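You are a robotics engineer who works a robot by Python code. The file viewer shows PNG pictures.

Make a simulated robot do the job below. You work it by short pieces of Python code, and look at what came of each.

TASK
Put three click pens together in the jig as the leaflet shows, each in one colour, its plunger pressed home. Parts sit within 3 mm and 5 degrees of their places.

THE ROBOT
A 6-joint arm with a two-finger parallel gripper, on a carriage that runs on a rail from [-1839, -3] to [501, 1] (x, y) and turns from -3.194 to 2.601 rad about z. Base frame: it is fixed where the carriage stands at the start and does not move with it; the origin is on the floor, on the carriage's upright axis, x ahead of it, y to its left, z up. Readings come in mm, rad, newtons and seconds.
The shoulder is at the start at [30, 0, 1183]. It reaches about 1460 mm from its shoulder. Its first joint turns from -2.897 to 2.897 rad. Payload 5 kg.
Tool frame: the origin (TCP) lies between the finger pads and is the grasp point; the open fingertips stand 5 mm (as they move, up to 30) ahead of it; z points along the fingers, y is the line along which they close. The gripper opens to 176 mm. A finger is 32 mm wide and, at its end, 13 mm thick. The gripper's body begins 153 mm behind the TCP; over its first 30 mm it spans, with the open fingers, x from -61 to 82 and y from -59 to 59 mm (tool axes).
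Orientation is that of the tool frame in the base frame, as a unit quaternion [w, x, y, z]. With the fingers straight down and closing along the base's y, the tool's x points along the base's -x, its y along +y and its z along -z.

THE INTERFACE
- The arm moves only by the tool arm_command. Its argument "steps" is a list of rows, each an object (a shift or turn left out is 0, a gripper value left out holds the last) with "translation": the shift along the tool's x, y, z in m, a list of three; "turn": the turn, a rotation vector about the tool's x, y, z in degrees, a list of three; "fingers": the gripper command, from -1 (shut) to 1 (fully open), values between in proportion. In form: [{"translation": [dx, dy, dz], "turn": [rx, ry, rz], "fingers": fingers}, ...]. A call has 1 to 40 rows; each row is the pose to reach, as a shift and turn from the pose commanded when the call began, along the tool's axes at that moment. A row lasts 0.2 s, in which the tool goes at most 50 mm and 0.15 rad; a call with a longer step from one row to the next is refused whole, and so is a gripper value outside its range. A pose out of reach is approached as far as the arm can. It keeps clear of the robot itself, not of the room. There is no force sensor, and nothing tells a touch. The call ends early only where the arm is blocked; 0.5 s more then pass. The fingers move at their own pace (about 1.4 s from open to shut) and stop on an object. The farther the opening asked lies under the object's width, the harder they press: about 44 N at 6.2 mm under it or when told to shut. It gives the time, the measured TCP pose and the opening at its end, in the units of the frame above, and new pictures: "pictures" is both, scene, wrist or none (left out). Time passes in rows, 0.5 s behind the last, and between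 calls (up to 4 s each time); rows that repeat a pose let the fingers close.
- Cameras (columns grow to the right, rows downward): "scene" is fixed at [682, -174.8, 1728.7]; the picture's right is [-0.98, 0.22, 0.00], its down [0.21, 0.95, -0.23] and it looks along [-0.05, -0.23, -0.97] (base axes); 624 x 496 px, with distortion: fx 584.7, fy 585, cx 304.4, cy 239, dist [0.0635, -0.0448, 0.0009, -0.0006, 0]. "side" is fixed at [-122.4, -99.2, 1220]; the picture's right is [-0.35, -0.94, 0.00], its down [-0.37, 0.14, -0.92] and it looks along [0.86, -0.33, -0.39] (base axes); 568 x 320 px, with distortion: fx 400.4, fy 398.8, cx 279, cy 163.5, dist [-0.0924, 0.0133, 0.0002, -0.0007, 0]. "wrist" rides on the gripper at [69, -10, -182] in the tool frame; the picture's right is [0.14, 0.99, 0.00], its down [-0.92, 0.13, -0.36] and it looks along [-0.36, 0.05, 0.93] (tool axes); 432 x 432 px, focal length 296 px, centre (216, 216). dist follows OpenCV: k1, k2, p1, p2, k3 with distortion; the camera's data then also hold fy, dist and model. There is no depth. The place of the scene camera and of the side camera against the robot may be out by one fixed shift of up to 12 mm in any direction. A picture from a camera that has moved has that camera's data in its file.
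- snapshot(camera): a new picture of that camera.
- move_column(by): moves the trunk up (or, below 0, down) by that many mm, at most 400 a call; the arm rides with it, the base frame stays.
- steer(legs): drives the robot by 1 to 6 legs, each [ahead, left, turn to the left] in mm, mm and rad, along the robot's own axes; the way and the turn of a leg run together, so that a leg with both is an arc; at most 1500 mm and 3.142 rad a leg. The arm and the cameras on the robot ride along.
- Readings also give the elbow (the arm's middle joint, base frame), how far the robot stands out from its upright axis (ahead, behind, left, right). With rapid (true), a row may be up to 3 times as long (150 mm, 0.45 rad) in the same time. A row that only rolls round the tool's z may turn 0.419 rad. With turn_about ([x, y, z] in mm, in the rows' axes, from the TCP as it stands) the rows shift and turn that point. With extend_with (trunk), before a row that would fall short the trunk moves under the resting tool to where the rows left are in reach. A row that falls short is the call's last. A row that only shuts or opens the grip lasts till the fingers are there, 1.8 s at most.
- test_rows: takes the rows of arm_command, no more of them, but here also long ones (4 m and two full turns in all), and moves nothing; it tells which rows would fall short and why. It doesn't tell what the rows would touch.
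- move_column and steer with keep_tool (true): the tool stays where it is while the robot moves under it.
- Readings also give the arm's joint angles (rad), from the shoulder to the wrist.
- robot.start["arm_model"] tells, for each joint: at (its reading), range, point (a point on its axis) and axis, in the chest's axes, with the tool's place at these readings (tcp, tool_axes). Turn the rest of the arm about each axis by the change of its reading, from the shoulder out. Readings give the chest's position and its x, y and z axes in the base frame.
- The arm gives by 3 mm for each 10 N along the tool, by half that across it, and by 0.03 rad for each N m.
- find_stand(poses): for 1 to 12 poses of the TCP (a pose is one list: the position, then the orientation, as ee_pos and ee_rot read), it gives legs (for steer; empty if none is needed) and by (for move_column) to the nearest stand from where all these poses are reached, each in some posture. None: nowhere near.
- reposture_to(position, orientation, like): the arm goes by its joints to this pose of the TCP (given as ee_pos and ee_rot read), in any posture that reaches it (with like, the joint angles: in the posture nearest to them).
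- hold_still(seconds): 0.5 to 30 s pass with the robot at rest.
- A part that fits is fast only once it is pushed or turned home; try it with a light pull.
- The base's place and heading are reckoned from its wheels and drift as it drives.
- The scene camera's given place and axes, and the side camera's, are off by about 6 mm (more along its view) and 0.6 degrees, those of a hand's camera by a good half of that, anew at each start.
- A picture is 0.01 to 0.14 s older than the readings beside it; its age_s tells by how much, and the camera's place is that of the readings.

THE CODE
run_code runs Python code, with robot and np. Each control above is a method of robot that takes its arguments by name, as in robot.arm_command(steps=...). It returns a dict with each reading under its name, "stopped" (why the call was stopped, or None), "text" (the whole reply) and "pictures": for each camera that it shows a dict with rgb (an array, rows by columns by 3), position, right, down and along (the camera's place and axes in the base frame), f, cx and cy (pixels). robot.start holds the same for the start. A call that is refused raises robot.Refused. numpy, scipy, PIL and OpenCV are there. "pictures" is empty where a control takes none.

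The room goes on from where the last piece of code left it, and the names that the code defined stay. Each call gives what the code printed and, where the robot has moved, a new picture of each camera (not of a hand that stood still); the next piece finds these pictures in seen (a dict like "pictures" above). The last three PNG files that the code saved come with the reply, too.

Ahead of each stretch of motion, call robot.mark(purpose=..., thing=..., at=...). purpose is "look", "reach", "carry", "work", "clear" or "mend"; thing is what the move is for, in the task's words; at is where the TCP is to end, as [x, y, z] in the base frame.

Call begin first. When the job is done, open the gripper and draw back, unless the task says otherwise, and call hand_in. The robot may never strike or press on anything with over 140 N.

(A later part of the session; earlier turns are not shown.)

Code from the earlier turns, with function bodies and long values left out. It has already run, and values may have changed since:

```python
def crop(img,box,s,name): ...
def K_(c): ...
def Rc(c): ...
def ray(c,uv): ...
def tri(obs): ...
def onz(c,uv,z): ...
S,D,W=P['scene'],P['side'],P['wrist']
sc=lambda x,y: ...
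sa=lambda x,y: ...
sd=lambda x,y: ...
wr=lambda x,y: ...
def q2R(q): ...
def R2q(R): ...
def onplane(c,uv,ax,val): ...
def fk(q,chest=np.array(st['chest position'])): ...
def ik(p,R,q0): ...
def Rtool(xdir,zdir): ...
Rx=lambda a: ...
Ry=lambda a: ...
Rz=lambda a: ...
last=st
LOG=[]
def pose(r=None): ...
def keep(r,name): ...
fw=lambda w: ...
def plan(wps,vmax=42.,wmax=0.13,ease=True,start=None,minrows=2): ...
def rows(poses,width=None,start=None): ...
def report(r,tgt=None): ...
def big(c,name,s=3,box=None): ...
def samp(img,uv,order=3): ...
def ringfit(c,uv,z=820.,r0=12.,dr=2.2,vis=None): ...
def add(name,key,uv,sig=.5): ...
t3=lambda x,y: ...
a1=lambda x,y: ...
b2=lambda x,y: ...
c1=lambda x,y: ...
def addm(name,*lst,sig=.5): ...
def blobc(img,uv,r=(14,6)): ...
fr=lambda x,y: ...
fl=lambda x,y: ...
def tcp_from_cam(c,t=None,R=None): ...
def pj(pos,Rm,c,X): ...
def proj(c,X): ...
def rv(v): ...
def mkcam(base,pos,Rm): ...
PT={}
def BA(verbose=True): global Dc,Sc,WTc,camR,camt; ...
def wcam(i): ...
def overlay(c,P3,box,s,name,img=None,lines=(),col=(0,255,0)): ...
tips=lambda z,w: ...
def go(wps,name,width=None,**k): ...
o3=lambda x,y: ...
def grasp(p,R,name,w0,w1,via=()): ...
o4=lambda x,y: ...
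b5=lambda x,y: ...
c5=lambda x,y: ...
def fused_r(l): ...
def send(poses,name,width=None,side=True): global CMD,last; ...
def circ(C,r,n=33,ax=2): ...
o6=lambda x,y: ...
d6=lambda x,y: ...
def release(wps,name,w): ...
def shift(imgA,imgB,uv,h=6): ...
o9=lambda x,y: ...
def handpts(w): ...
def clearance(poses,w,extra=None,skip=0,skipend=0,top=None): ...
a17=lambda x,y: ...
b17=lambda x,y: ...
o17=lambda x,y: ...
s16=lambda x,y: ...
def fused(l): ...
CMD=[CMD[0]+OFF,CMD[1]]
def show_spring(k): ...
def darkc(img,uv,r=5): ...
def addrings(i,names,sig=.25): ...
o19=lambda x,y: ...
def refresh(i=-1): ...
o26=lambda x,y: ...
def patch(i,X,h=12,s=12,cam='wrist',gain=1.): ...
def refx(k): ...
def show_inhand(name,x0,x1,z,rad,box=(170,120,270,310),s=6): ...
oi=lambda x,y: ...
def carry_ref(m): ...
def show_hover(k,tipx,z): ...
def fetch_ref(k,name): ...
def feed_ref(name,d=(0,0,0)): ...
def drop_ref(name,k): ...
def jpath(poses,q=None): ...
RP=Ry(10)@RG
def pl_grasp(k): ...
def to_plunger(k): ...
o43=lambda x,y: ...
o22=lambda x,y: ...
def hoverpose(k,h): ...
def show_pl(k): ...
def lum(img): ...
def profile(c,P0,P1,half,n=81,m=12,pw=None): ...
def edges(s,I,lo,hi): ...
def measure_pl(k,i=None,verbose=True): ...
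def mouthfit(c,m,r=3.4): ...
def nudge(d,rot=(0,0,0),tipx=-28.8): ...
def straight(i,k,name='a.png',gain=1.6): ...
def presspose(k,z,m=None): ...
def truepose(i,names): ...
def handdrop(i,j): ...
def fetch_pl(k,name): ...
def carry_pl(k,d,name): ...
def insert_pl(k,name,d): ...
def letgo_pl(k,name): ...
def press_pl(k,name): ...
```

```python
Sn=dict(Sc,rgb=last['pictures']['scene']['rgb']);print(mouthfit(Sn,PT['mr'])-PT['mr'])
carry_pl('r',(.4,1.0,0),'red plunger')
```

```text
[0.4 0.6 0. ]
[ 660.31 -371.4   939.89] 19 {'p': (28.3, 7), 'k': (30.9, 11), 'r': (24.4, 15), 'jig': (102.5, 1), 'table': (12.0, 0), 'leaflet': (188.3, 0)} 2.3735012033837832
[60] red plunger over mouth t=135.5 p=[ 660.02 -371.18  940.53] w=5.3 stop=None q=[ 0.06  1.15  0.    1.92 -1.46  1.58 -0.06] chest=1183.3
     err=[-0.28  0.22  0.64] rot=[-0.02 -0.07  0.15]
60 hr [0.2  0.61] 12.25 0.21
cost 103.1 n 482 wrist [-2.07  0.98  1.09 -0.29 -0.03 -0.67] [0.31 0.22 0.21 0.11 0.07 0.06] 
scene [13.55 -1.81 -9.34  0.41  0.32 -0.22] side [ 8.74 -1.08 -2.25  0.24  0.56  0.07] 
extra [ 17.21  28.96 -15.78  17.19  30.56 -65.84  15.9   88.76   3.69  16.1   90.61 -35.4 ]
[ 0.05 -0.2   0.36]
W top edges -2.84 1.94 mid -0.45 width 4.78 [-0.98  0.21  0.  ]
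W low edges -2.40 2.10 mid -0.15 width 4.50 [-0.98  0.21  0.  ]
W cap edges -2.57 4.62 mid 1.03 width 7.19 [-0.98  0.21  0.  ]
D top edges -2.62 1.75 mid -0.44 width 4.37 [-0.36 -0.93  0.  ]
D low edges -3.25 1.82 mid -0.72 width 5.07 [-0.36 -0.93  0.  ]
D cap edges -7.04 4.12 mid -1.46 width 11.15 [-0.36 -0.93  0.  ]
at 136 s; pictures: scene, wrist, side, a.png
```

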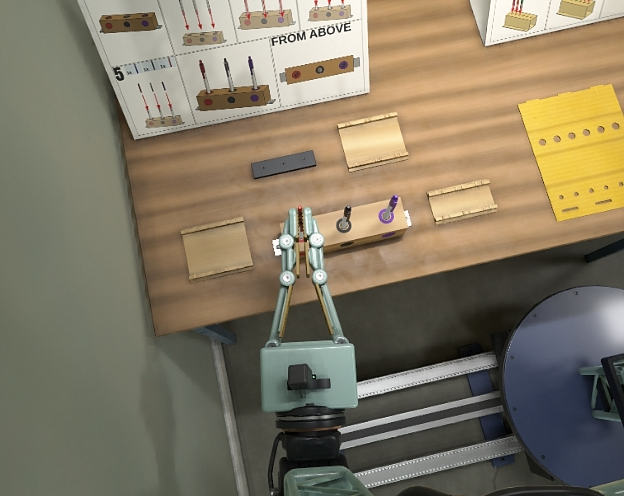

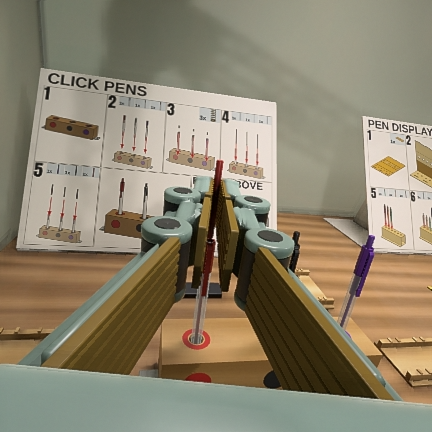

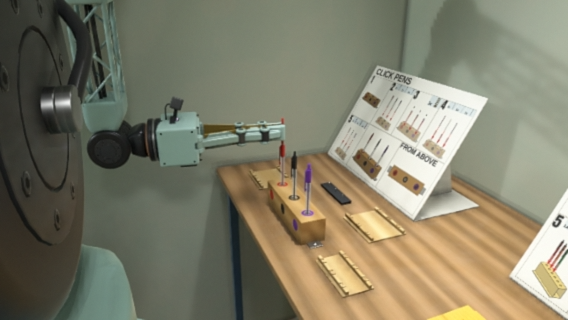

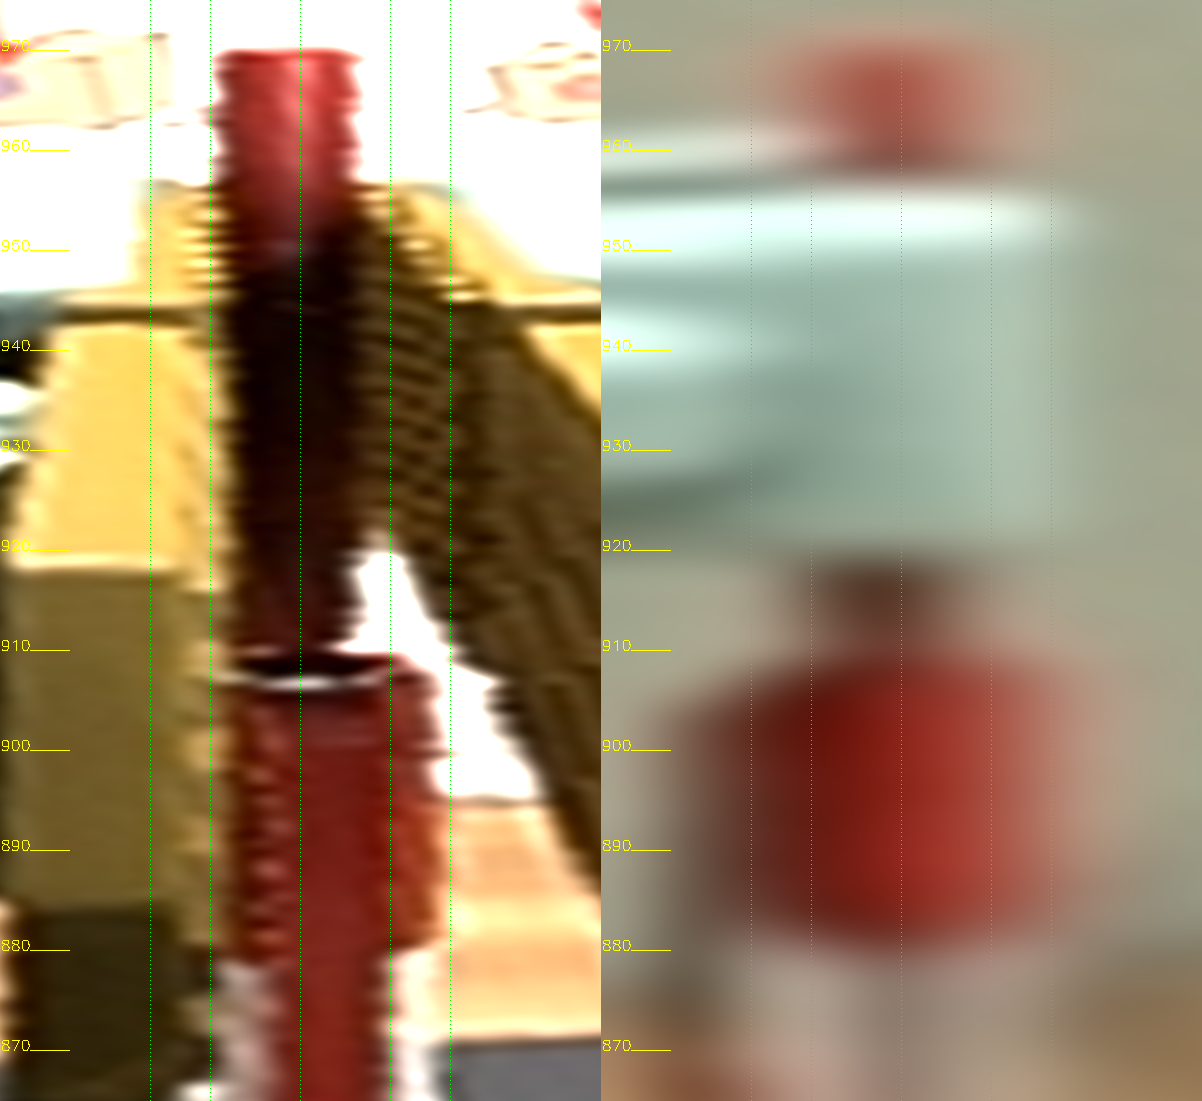

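```python
insert_pl('r','red plunger',(-.1,-.3))
```

```text
[61] red plunger in mouth t=137.0 p=[ 659.94 -370.38  926.8 ] w=5.3 stop=None q=[ 0.06  1.18  0.    1.91 -1.46  1.58 -0.05] chest=1183.3
     err=[-0.27  1.32 -0.59] rot=[ 0.07 -0.14  0.25]
true-cmd [-0.22  0.05 -0.18]
at 137 s; pictures: scene, wrist, side, a.png
```

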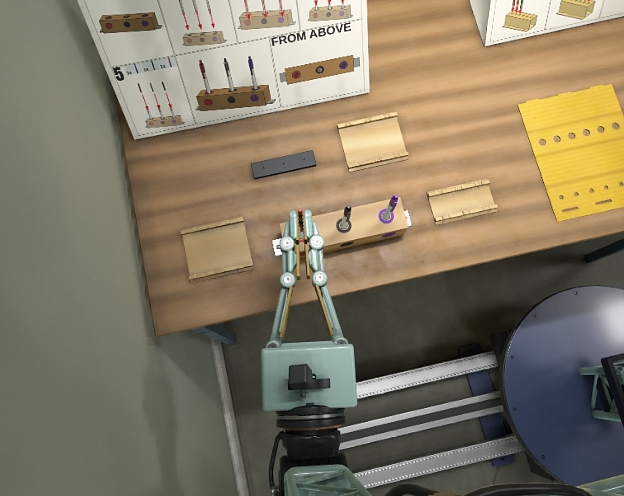

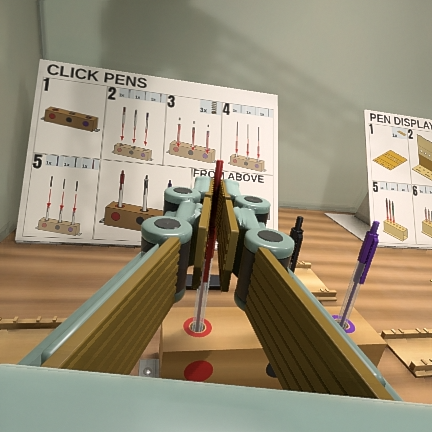

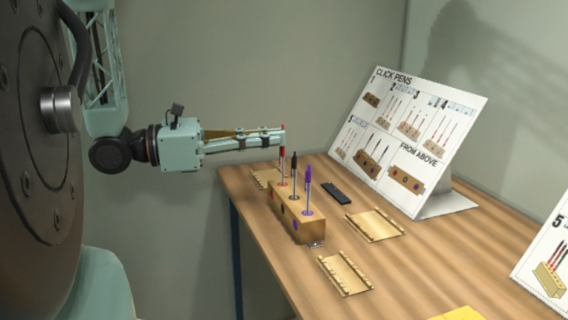

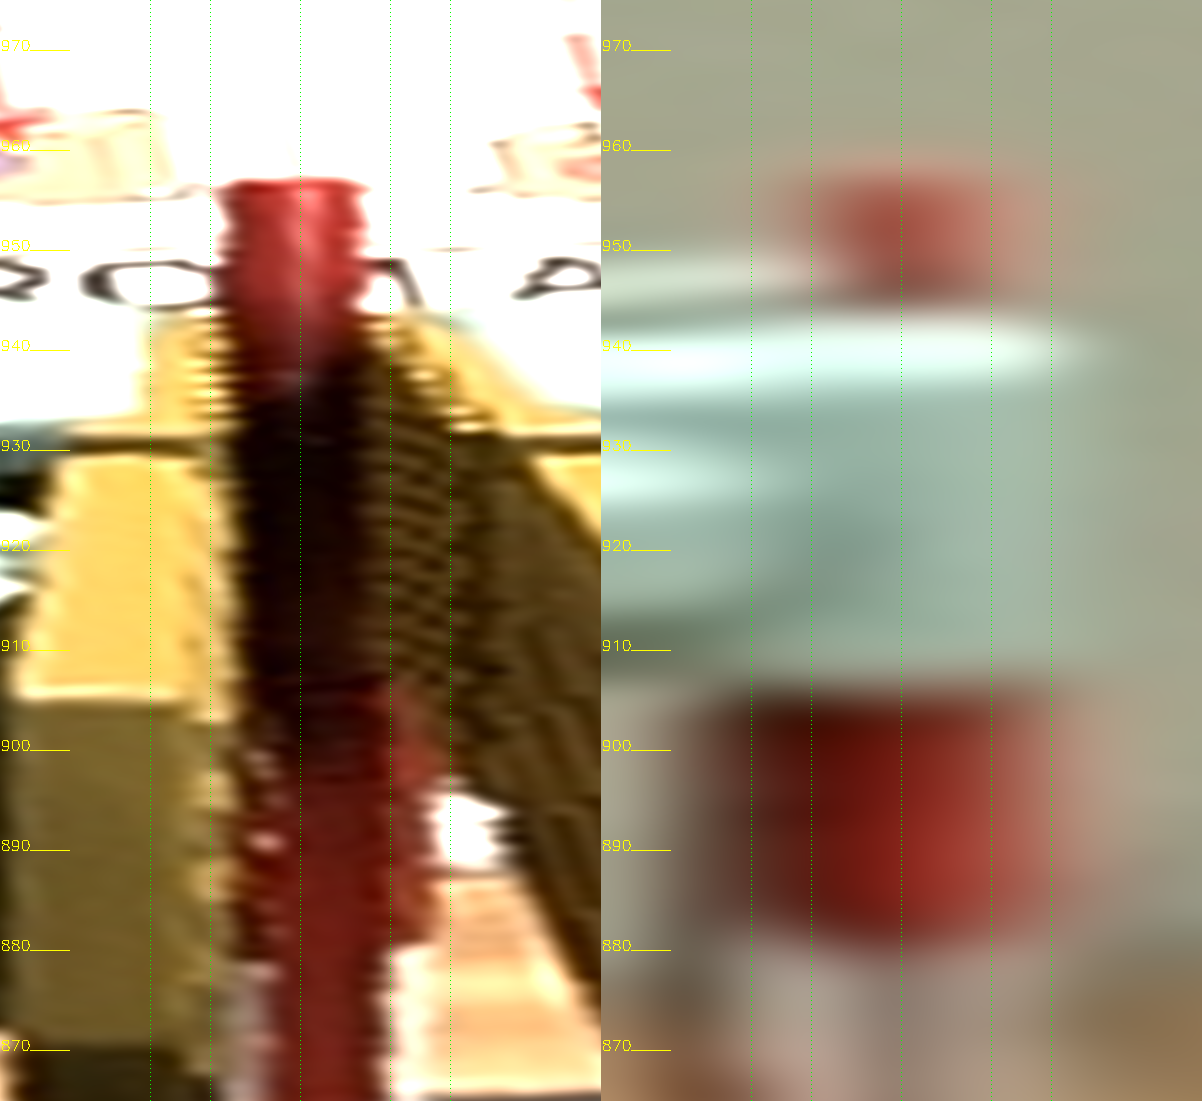

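```python
letgo_pl('r','red plunger')
```

```text
[62] red plunger let go t=138.2 p=[ 660.39 -371.39  945.94] w=13.9 stop=None q=[ 0.06  1.14  0.    1.93 -1.46  1.58 -0.07] chest=1183.3
     err=[0.18 0.31 0.55] rot=[ 0.29 -0.16  0.26]
at 138 s; pictures: scene, wrist, side, a.png
```

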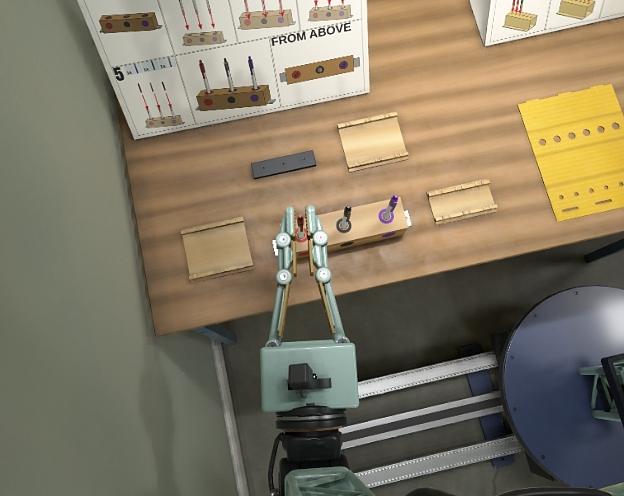

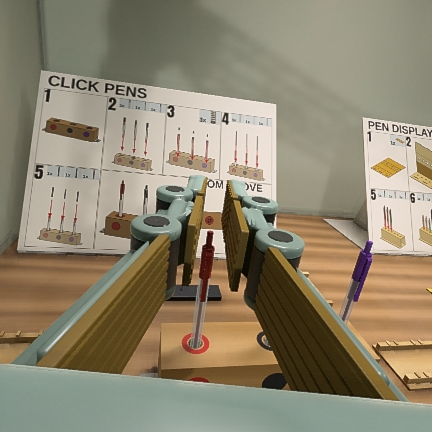

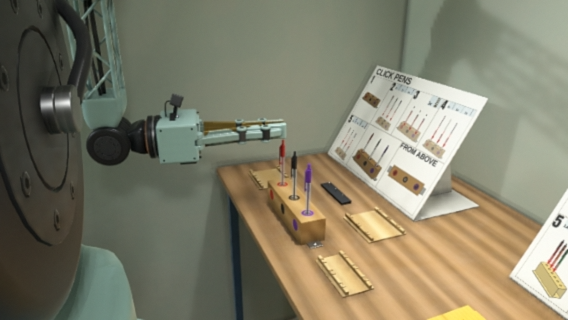

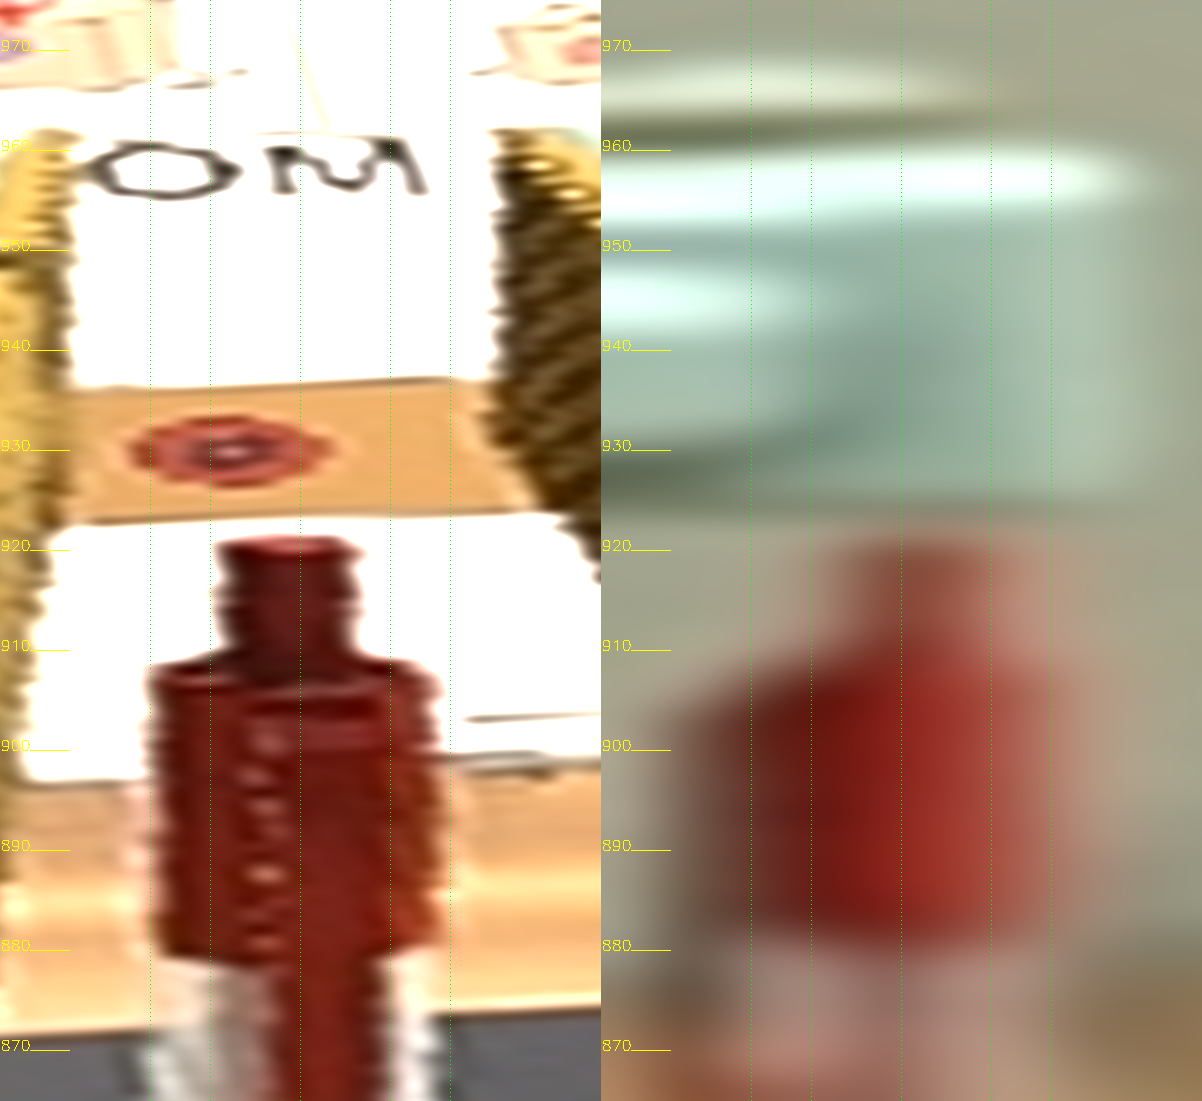

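```python
press_pl('r','red plunger')
```

```text
[63] press red plunger home t=139.9 p=[ 659.38 -377.3   926.98] w=0.0 stop=None q=[ 0.07  1.18  0.    1.91 -1.47  1.59 -0.05] chest=1183.4
     err=[0.1  0.2  3.68] rot=[-0.6  -0.11  0.25]
true-cmd [-0.27  0.06  3.6 ]
[64] off red plunger t=141.3 p=[ 658.15 -377.33  956.99] w=15.9 stop=None q=[ 0.07  1.13  0.    1.93 -1.47  1.58 -0.08] chest=1183.3
     err=[-1.13  0.17 -0.01] rot=[-0.01 -0.01 -0.15]
64 hr [-0.23 -0.13] 12.3 0.33
cost 103.2 n 484 wrist [-2.06  0.98  1.09 -0.28 -0.03 -0.67] [0.31 0.22 0.21 0.11 0.07 0.06] 
scene [13.55 -1.83 -9.3   0.41  0.32 -0.22] side [ 8.72 -1.09 -2.24  0.24  0.56  0.07] 
extra [ 17.22  28.96 -15.78  17.21  30.56 -65.85  15.9   88.77   3.71  16.1   90.63 -35.38]
at 142 s; pictures: scene, wrist, side, a.png
```

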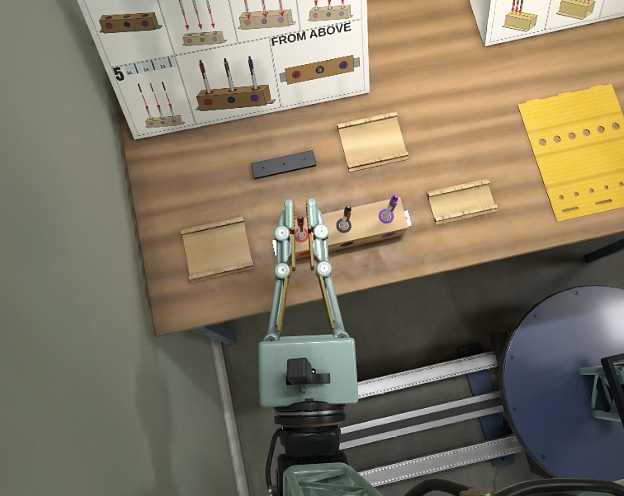

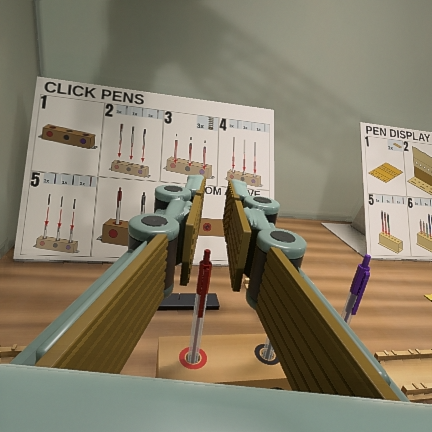

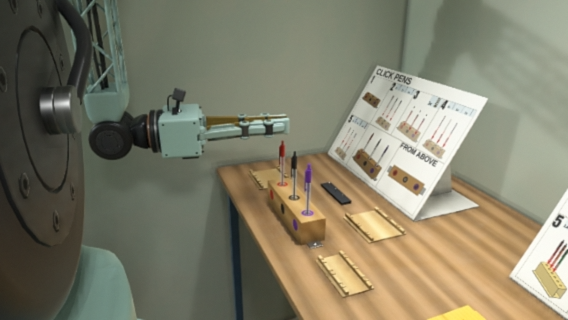

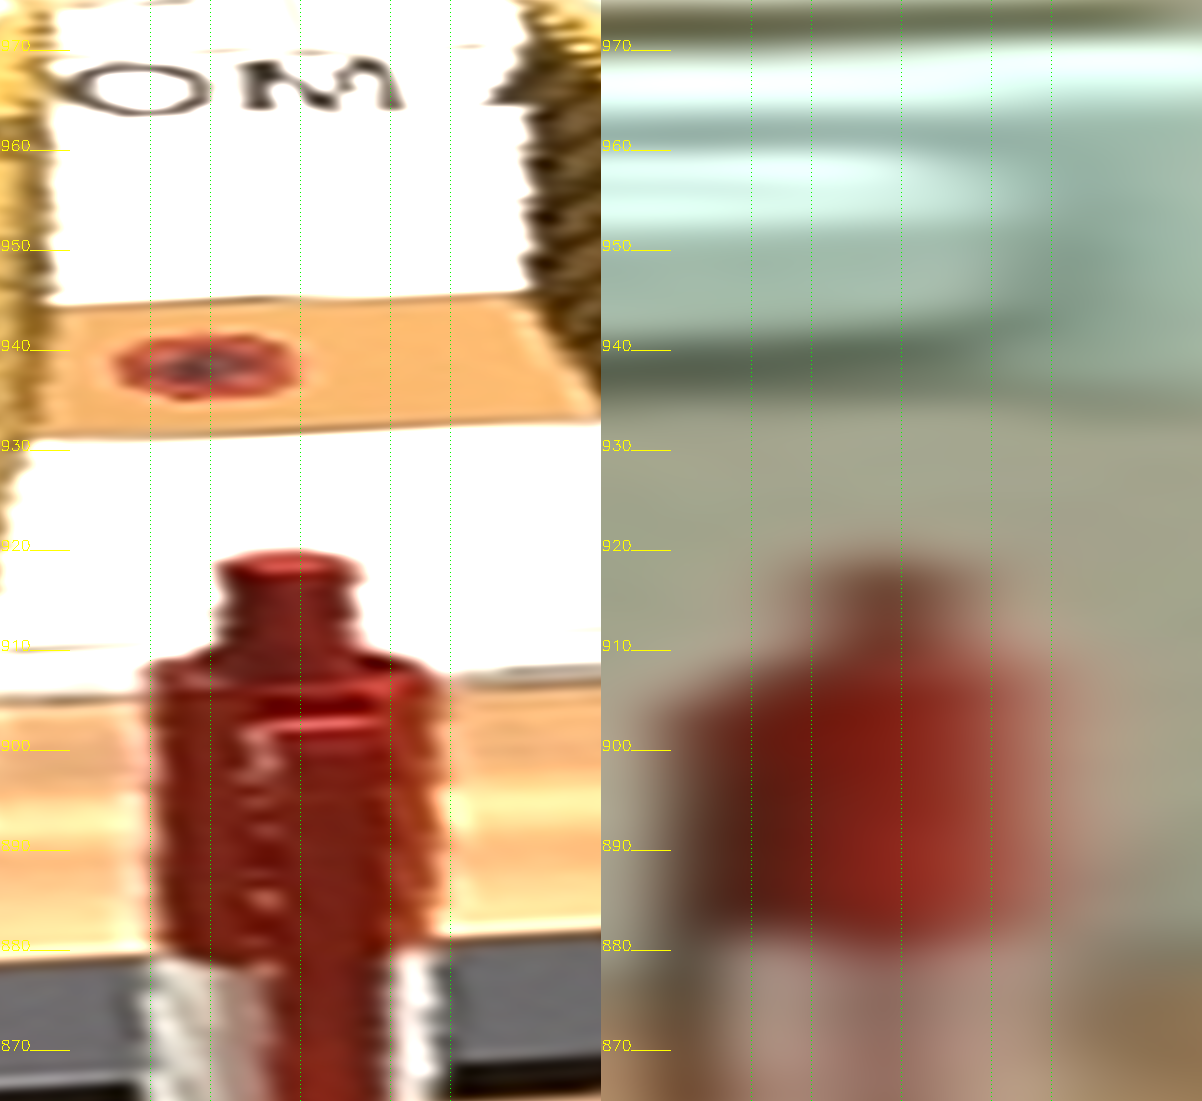

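```python
TOP={'p':11,'k':11,'r':11}
e=(np.array([625,-265,1010.]),Rx(-68)@RP)
pl=plan([((655,-350,975),Rx(-86)@RP),e],start=CMD,vmax=28);ws=list(np.linspace(16,176,len(pl)))
print(len(pl),clearance(pl,176,top=TOP),jpath(pl)[:,3].max())
robot.mark(purpose='clear',thing='click pens',at=e[0].tolist())
r=send(pl,'drawn back',[40]+[176]*(len(pl)-1))
i=len(LOG)-1;addrings(i,['hr','hk','hp'],.3);BA(0);c=wcam(i)
u=proj(c,PT['hk']+[0,0,40]).astype(int)
overlay(c,[PT['h'+k]+[0,0,106.3] for k in 'rkp'],(u[0]-110,u[1]-75,u[0]+110,u[1]+75),6,'a.png')
big(r['pictures']['side'],'b.png',9,(250,125,370,255))
big(r['pictures']['scene'],'c.png',4,(170,90,510,310))
```

```text
7 {'p': (40.6, 0), 'k': (27.3, 0), 'r': (83.5, 1), 'jig': (126.4, 0), 'table': (143.4, 0), 'leaflet': (272.1, 0)} 2.0935274206058563
[65] drawn back t=143.8 p=[ 624.55 -265.06 1009.86] w=175.7 stop=None q=[-0.06  0.84  0.    2.1  -1.25  1.25 -0.28] chest=1183.3
     err=[-0.45 -0.06 -0.14] rot=[ 0.01 -0.14  0.17]
65 hr [ 0.49 -0.1 ] 12.16 0.26
65 hk [0.46 0.07] 12.1 0.39
65 hp [0.45 0.2 ] 12.19 0.37
cost 104.2 n 490 wrist [-2.07  1.02  1.08 -0.29 -0.01 -0.67] [0.3  0.22 0.21 0.1  0.07 0.06] 
scene [13.44 -1.77 -9.3   0.41  0.34 -0.22] side [ 8.72 -1.07 -2.28  0.23  0.56  0.07] 
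extra [ 17.27  28.92 -15.98  17.3   30.5  -66.1   15.9   88.76   3.69  16.1   90.62 -35.4 ]
at 144 s; pictures: scene, wrist, side, a.png, b.png, c.png
```

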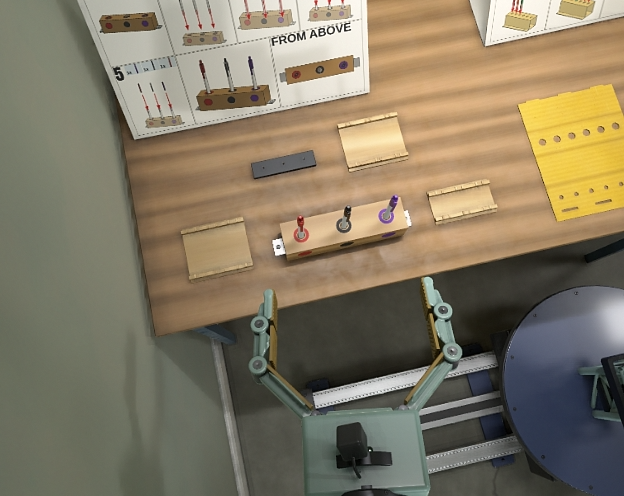

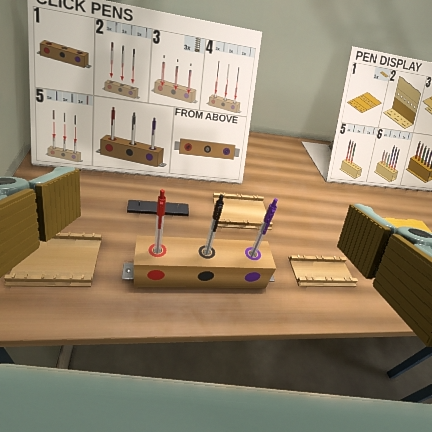

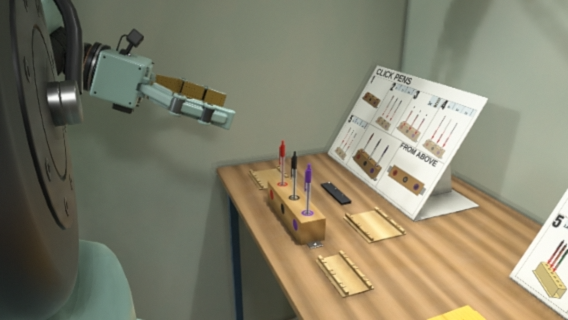

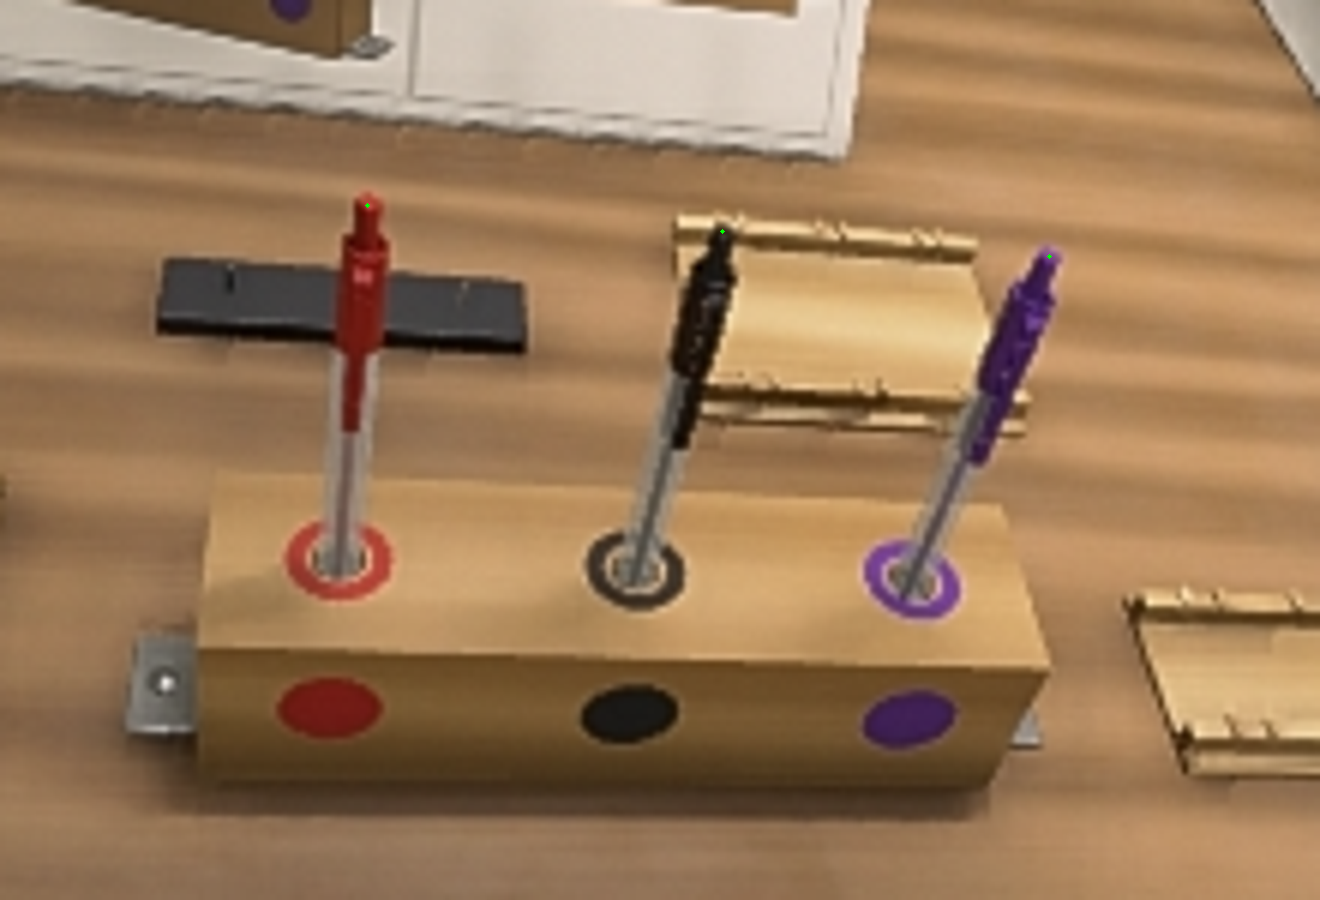

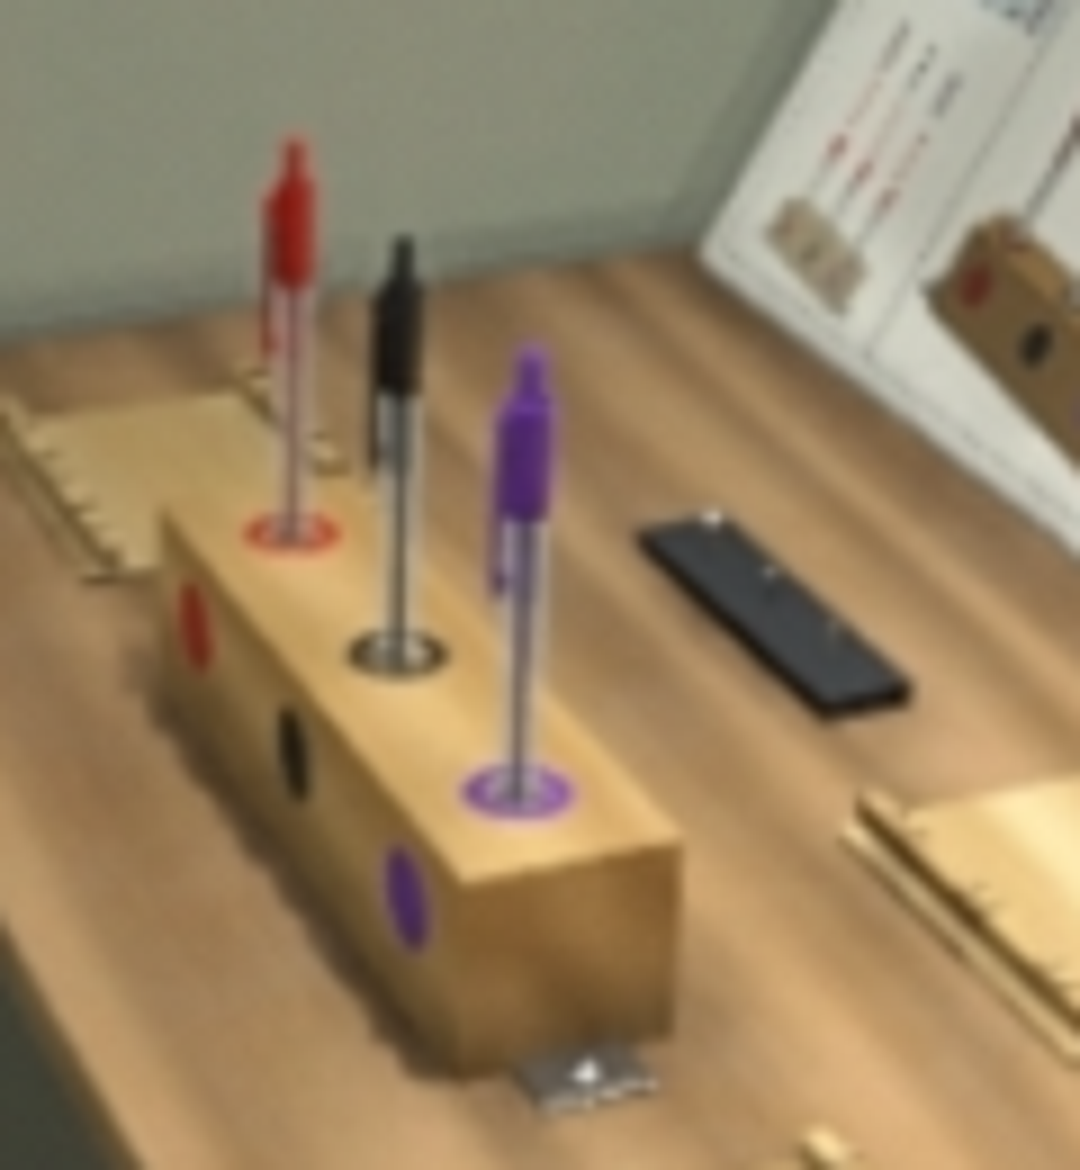

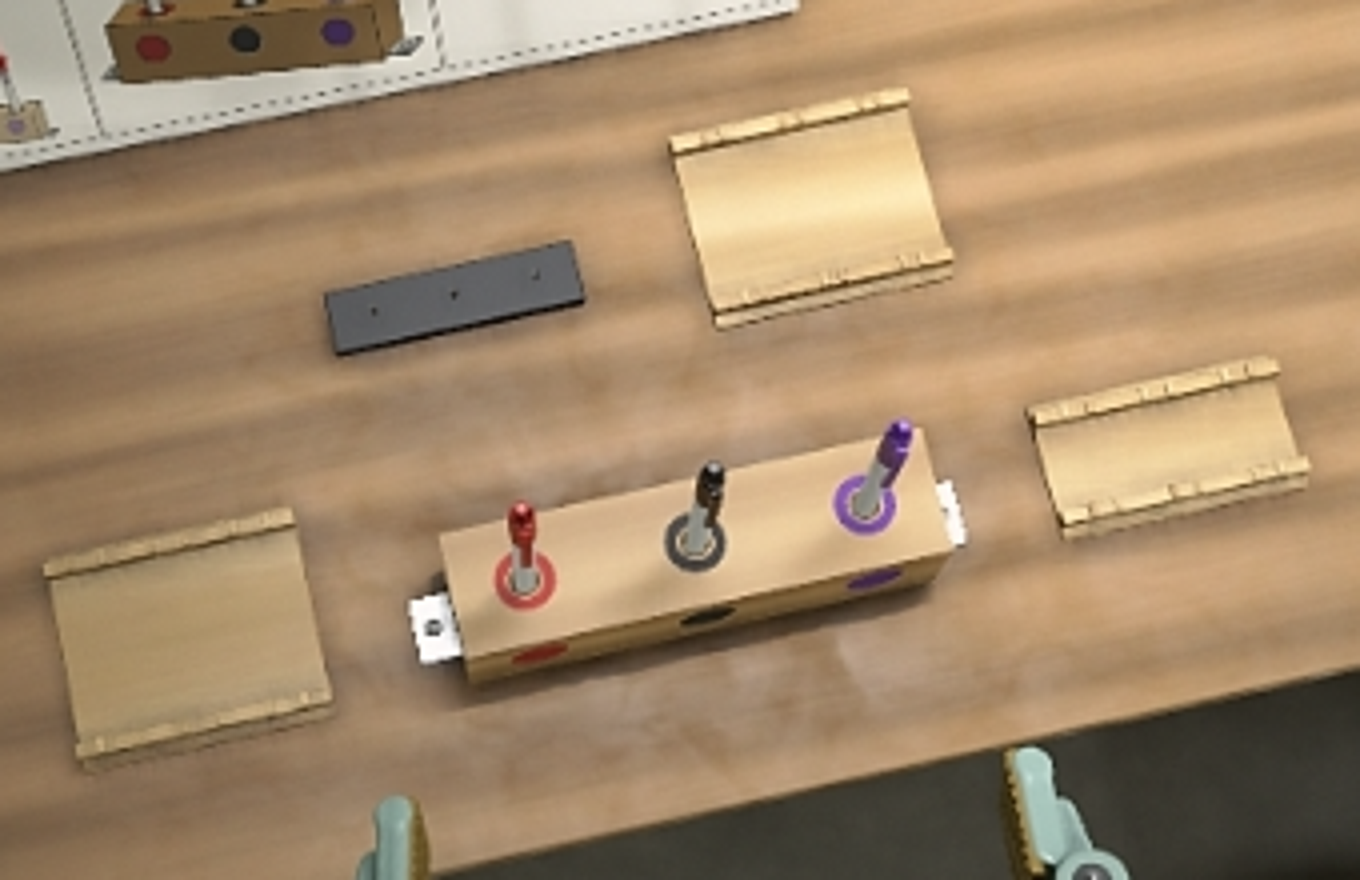

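Request:
hand_in()

```text
Handed in.
```

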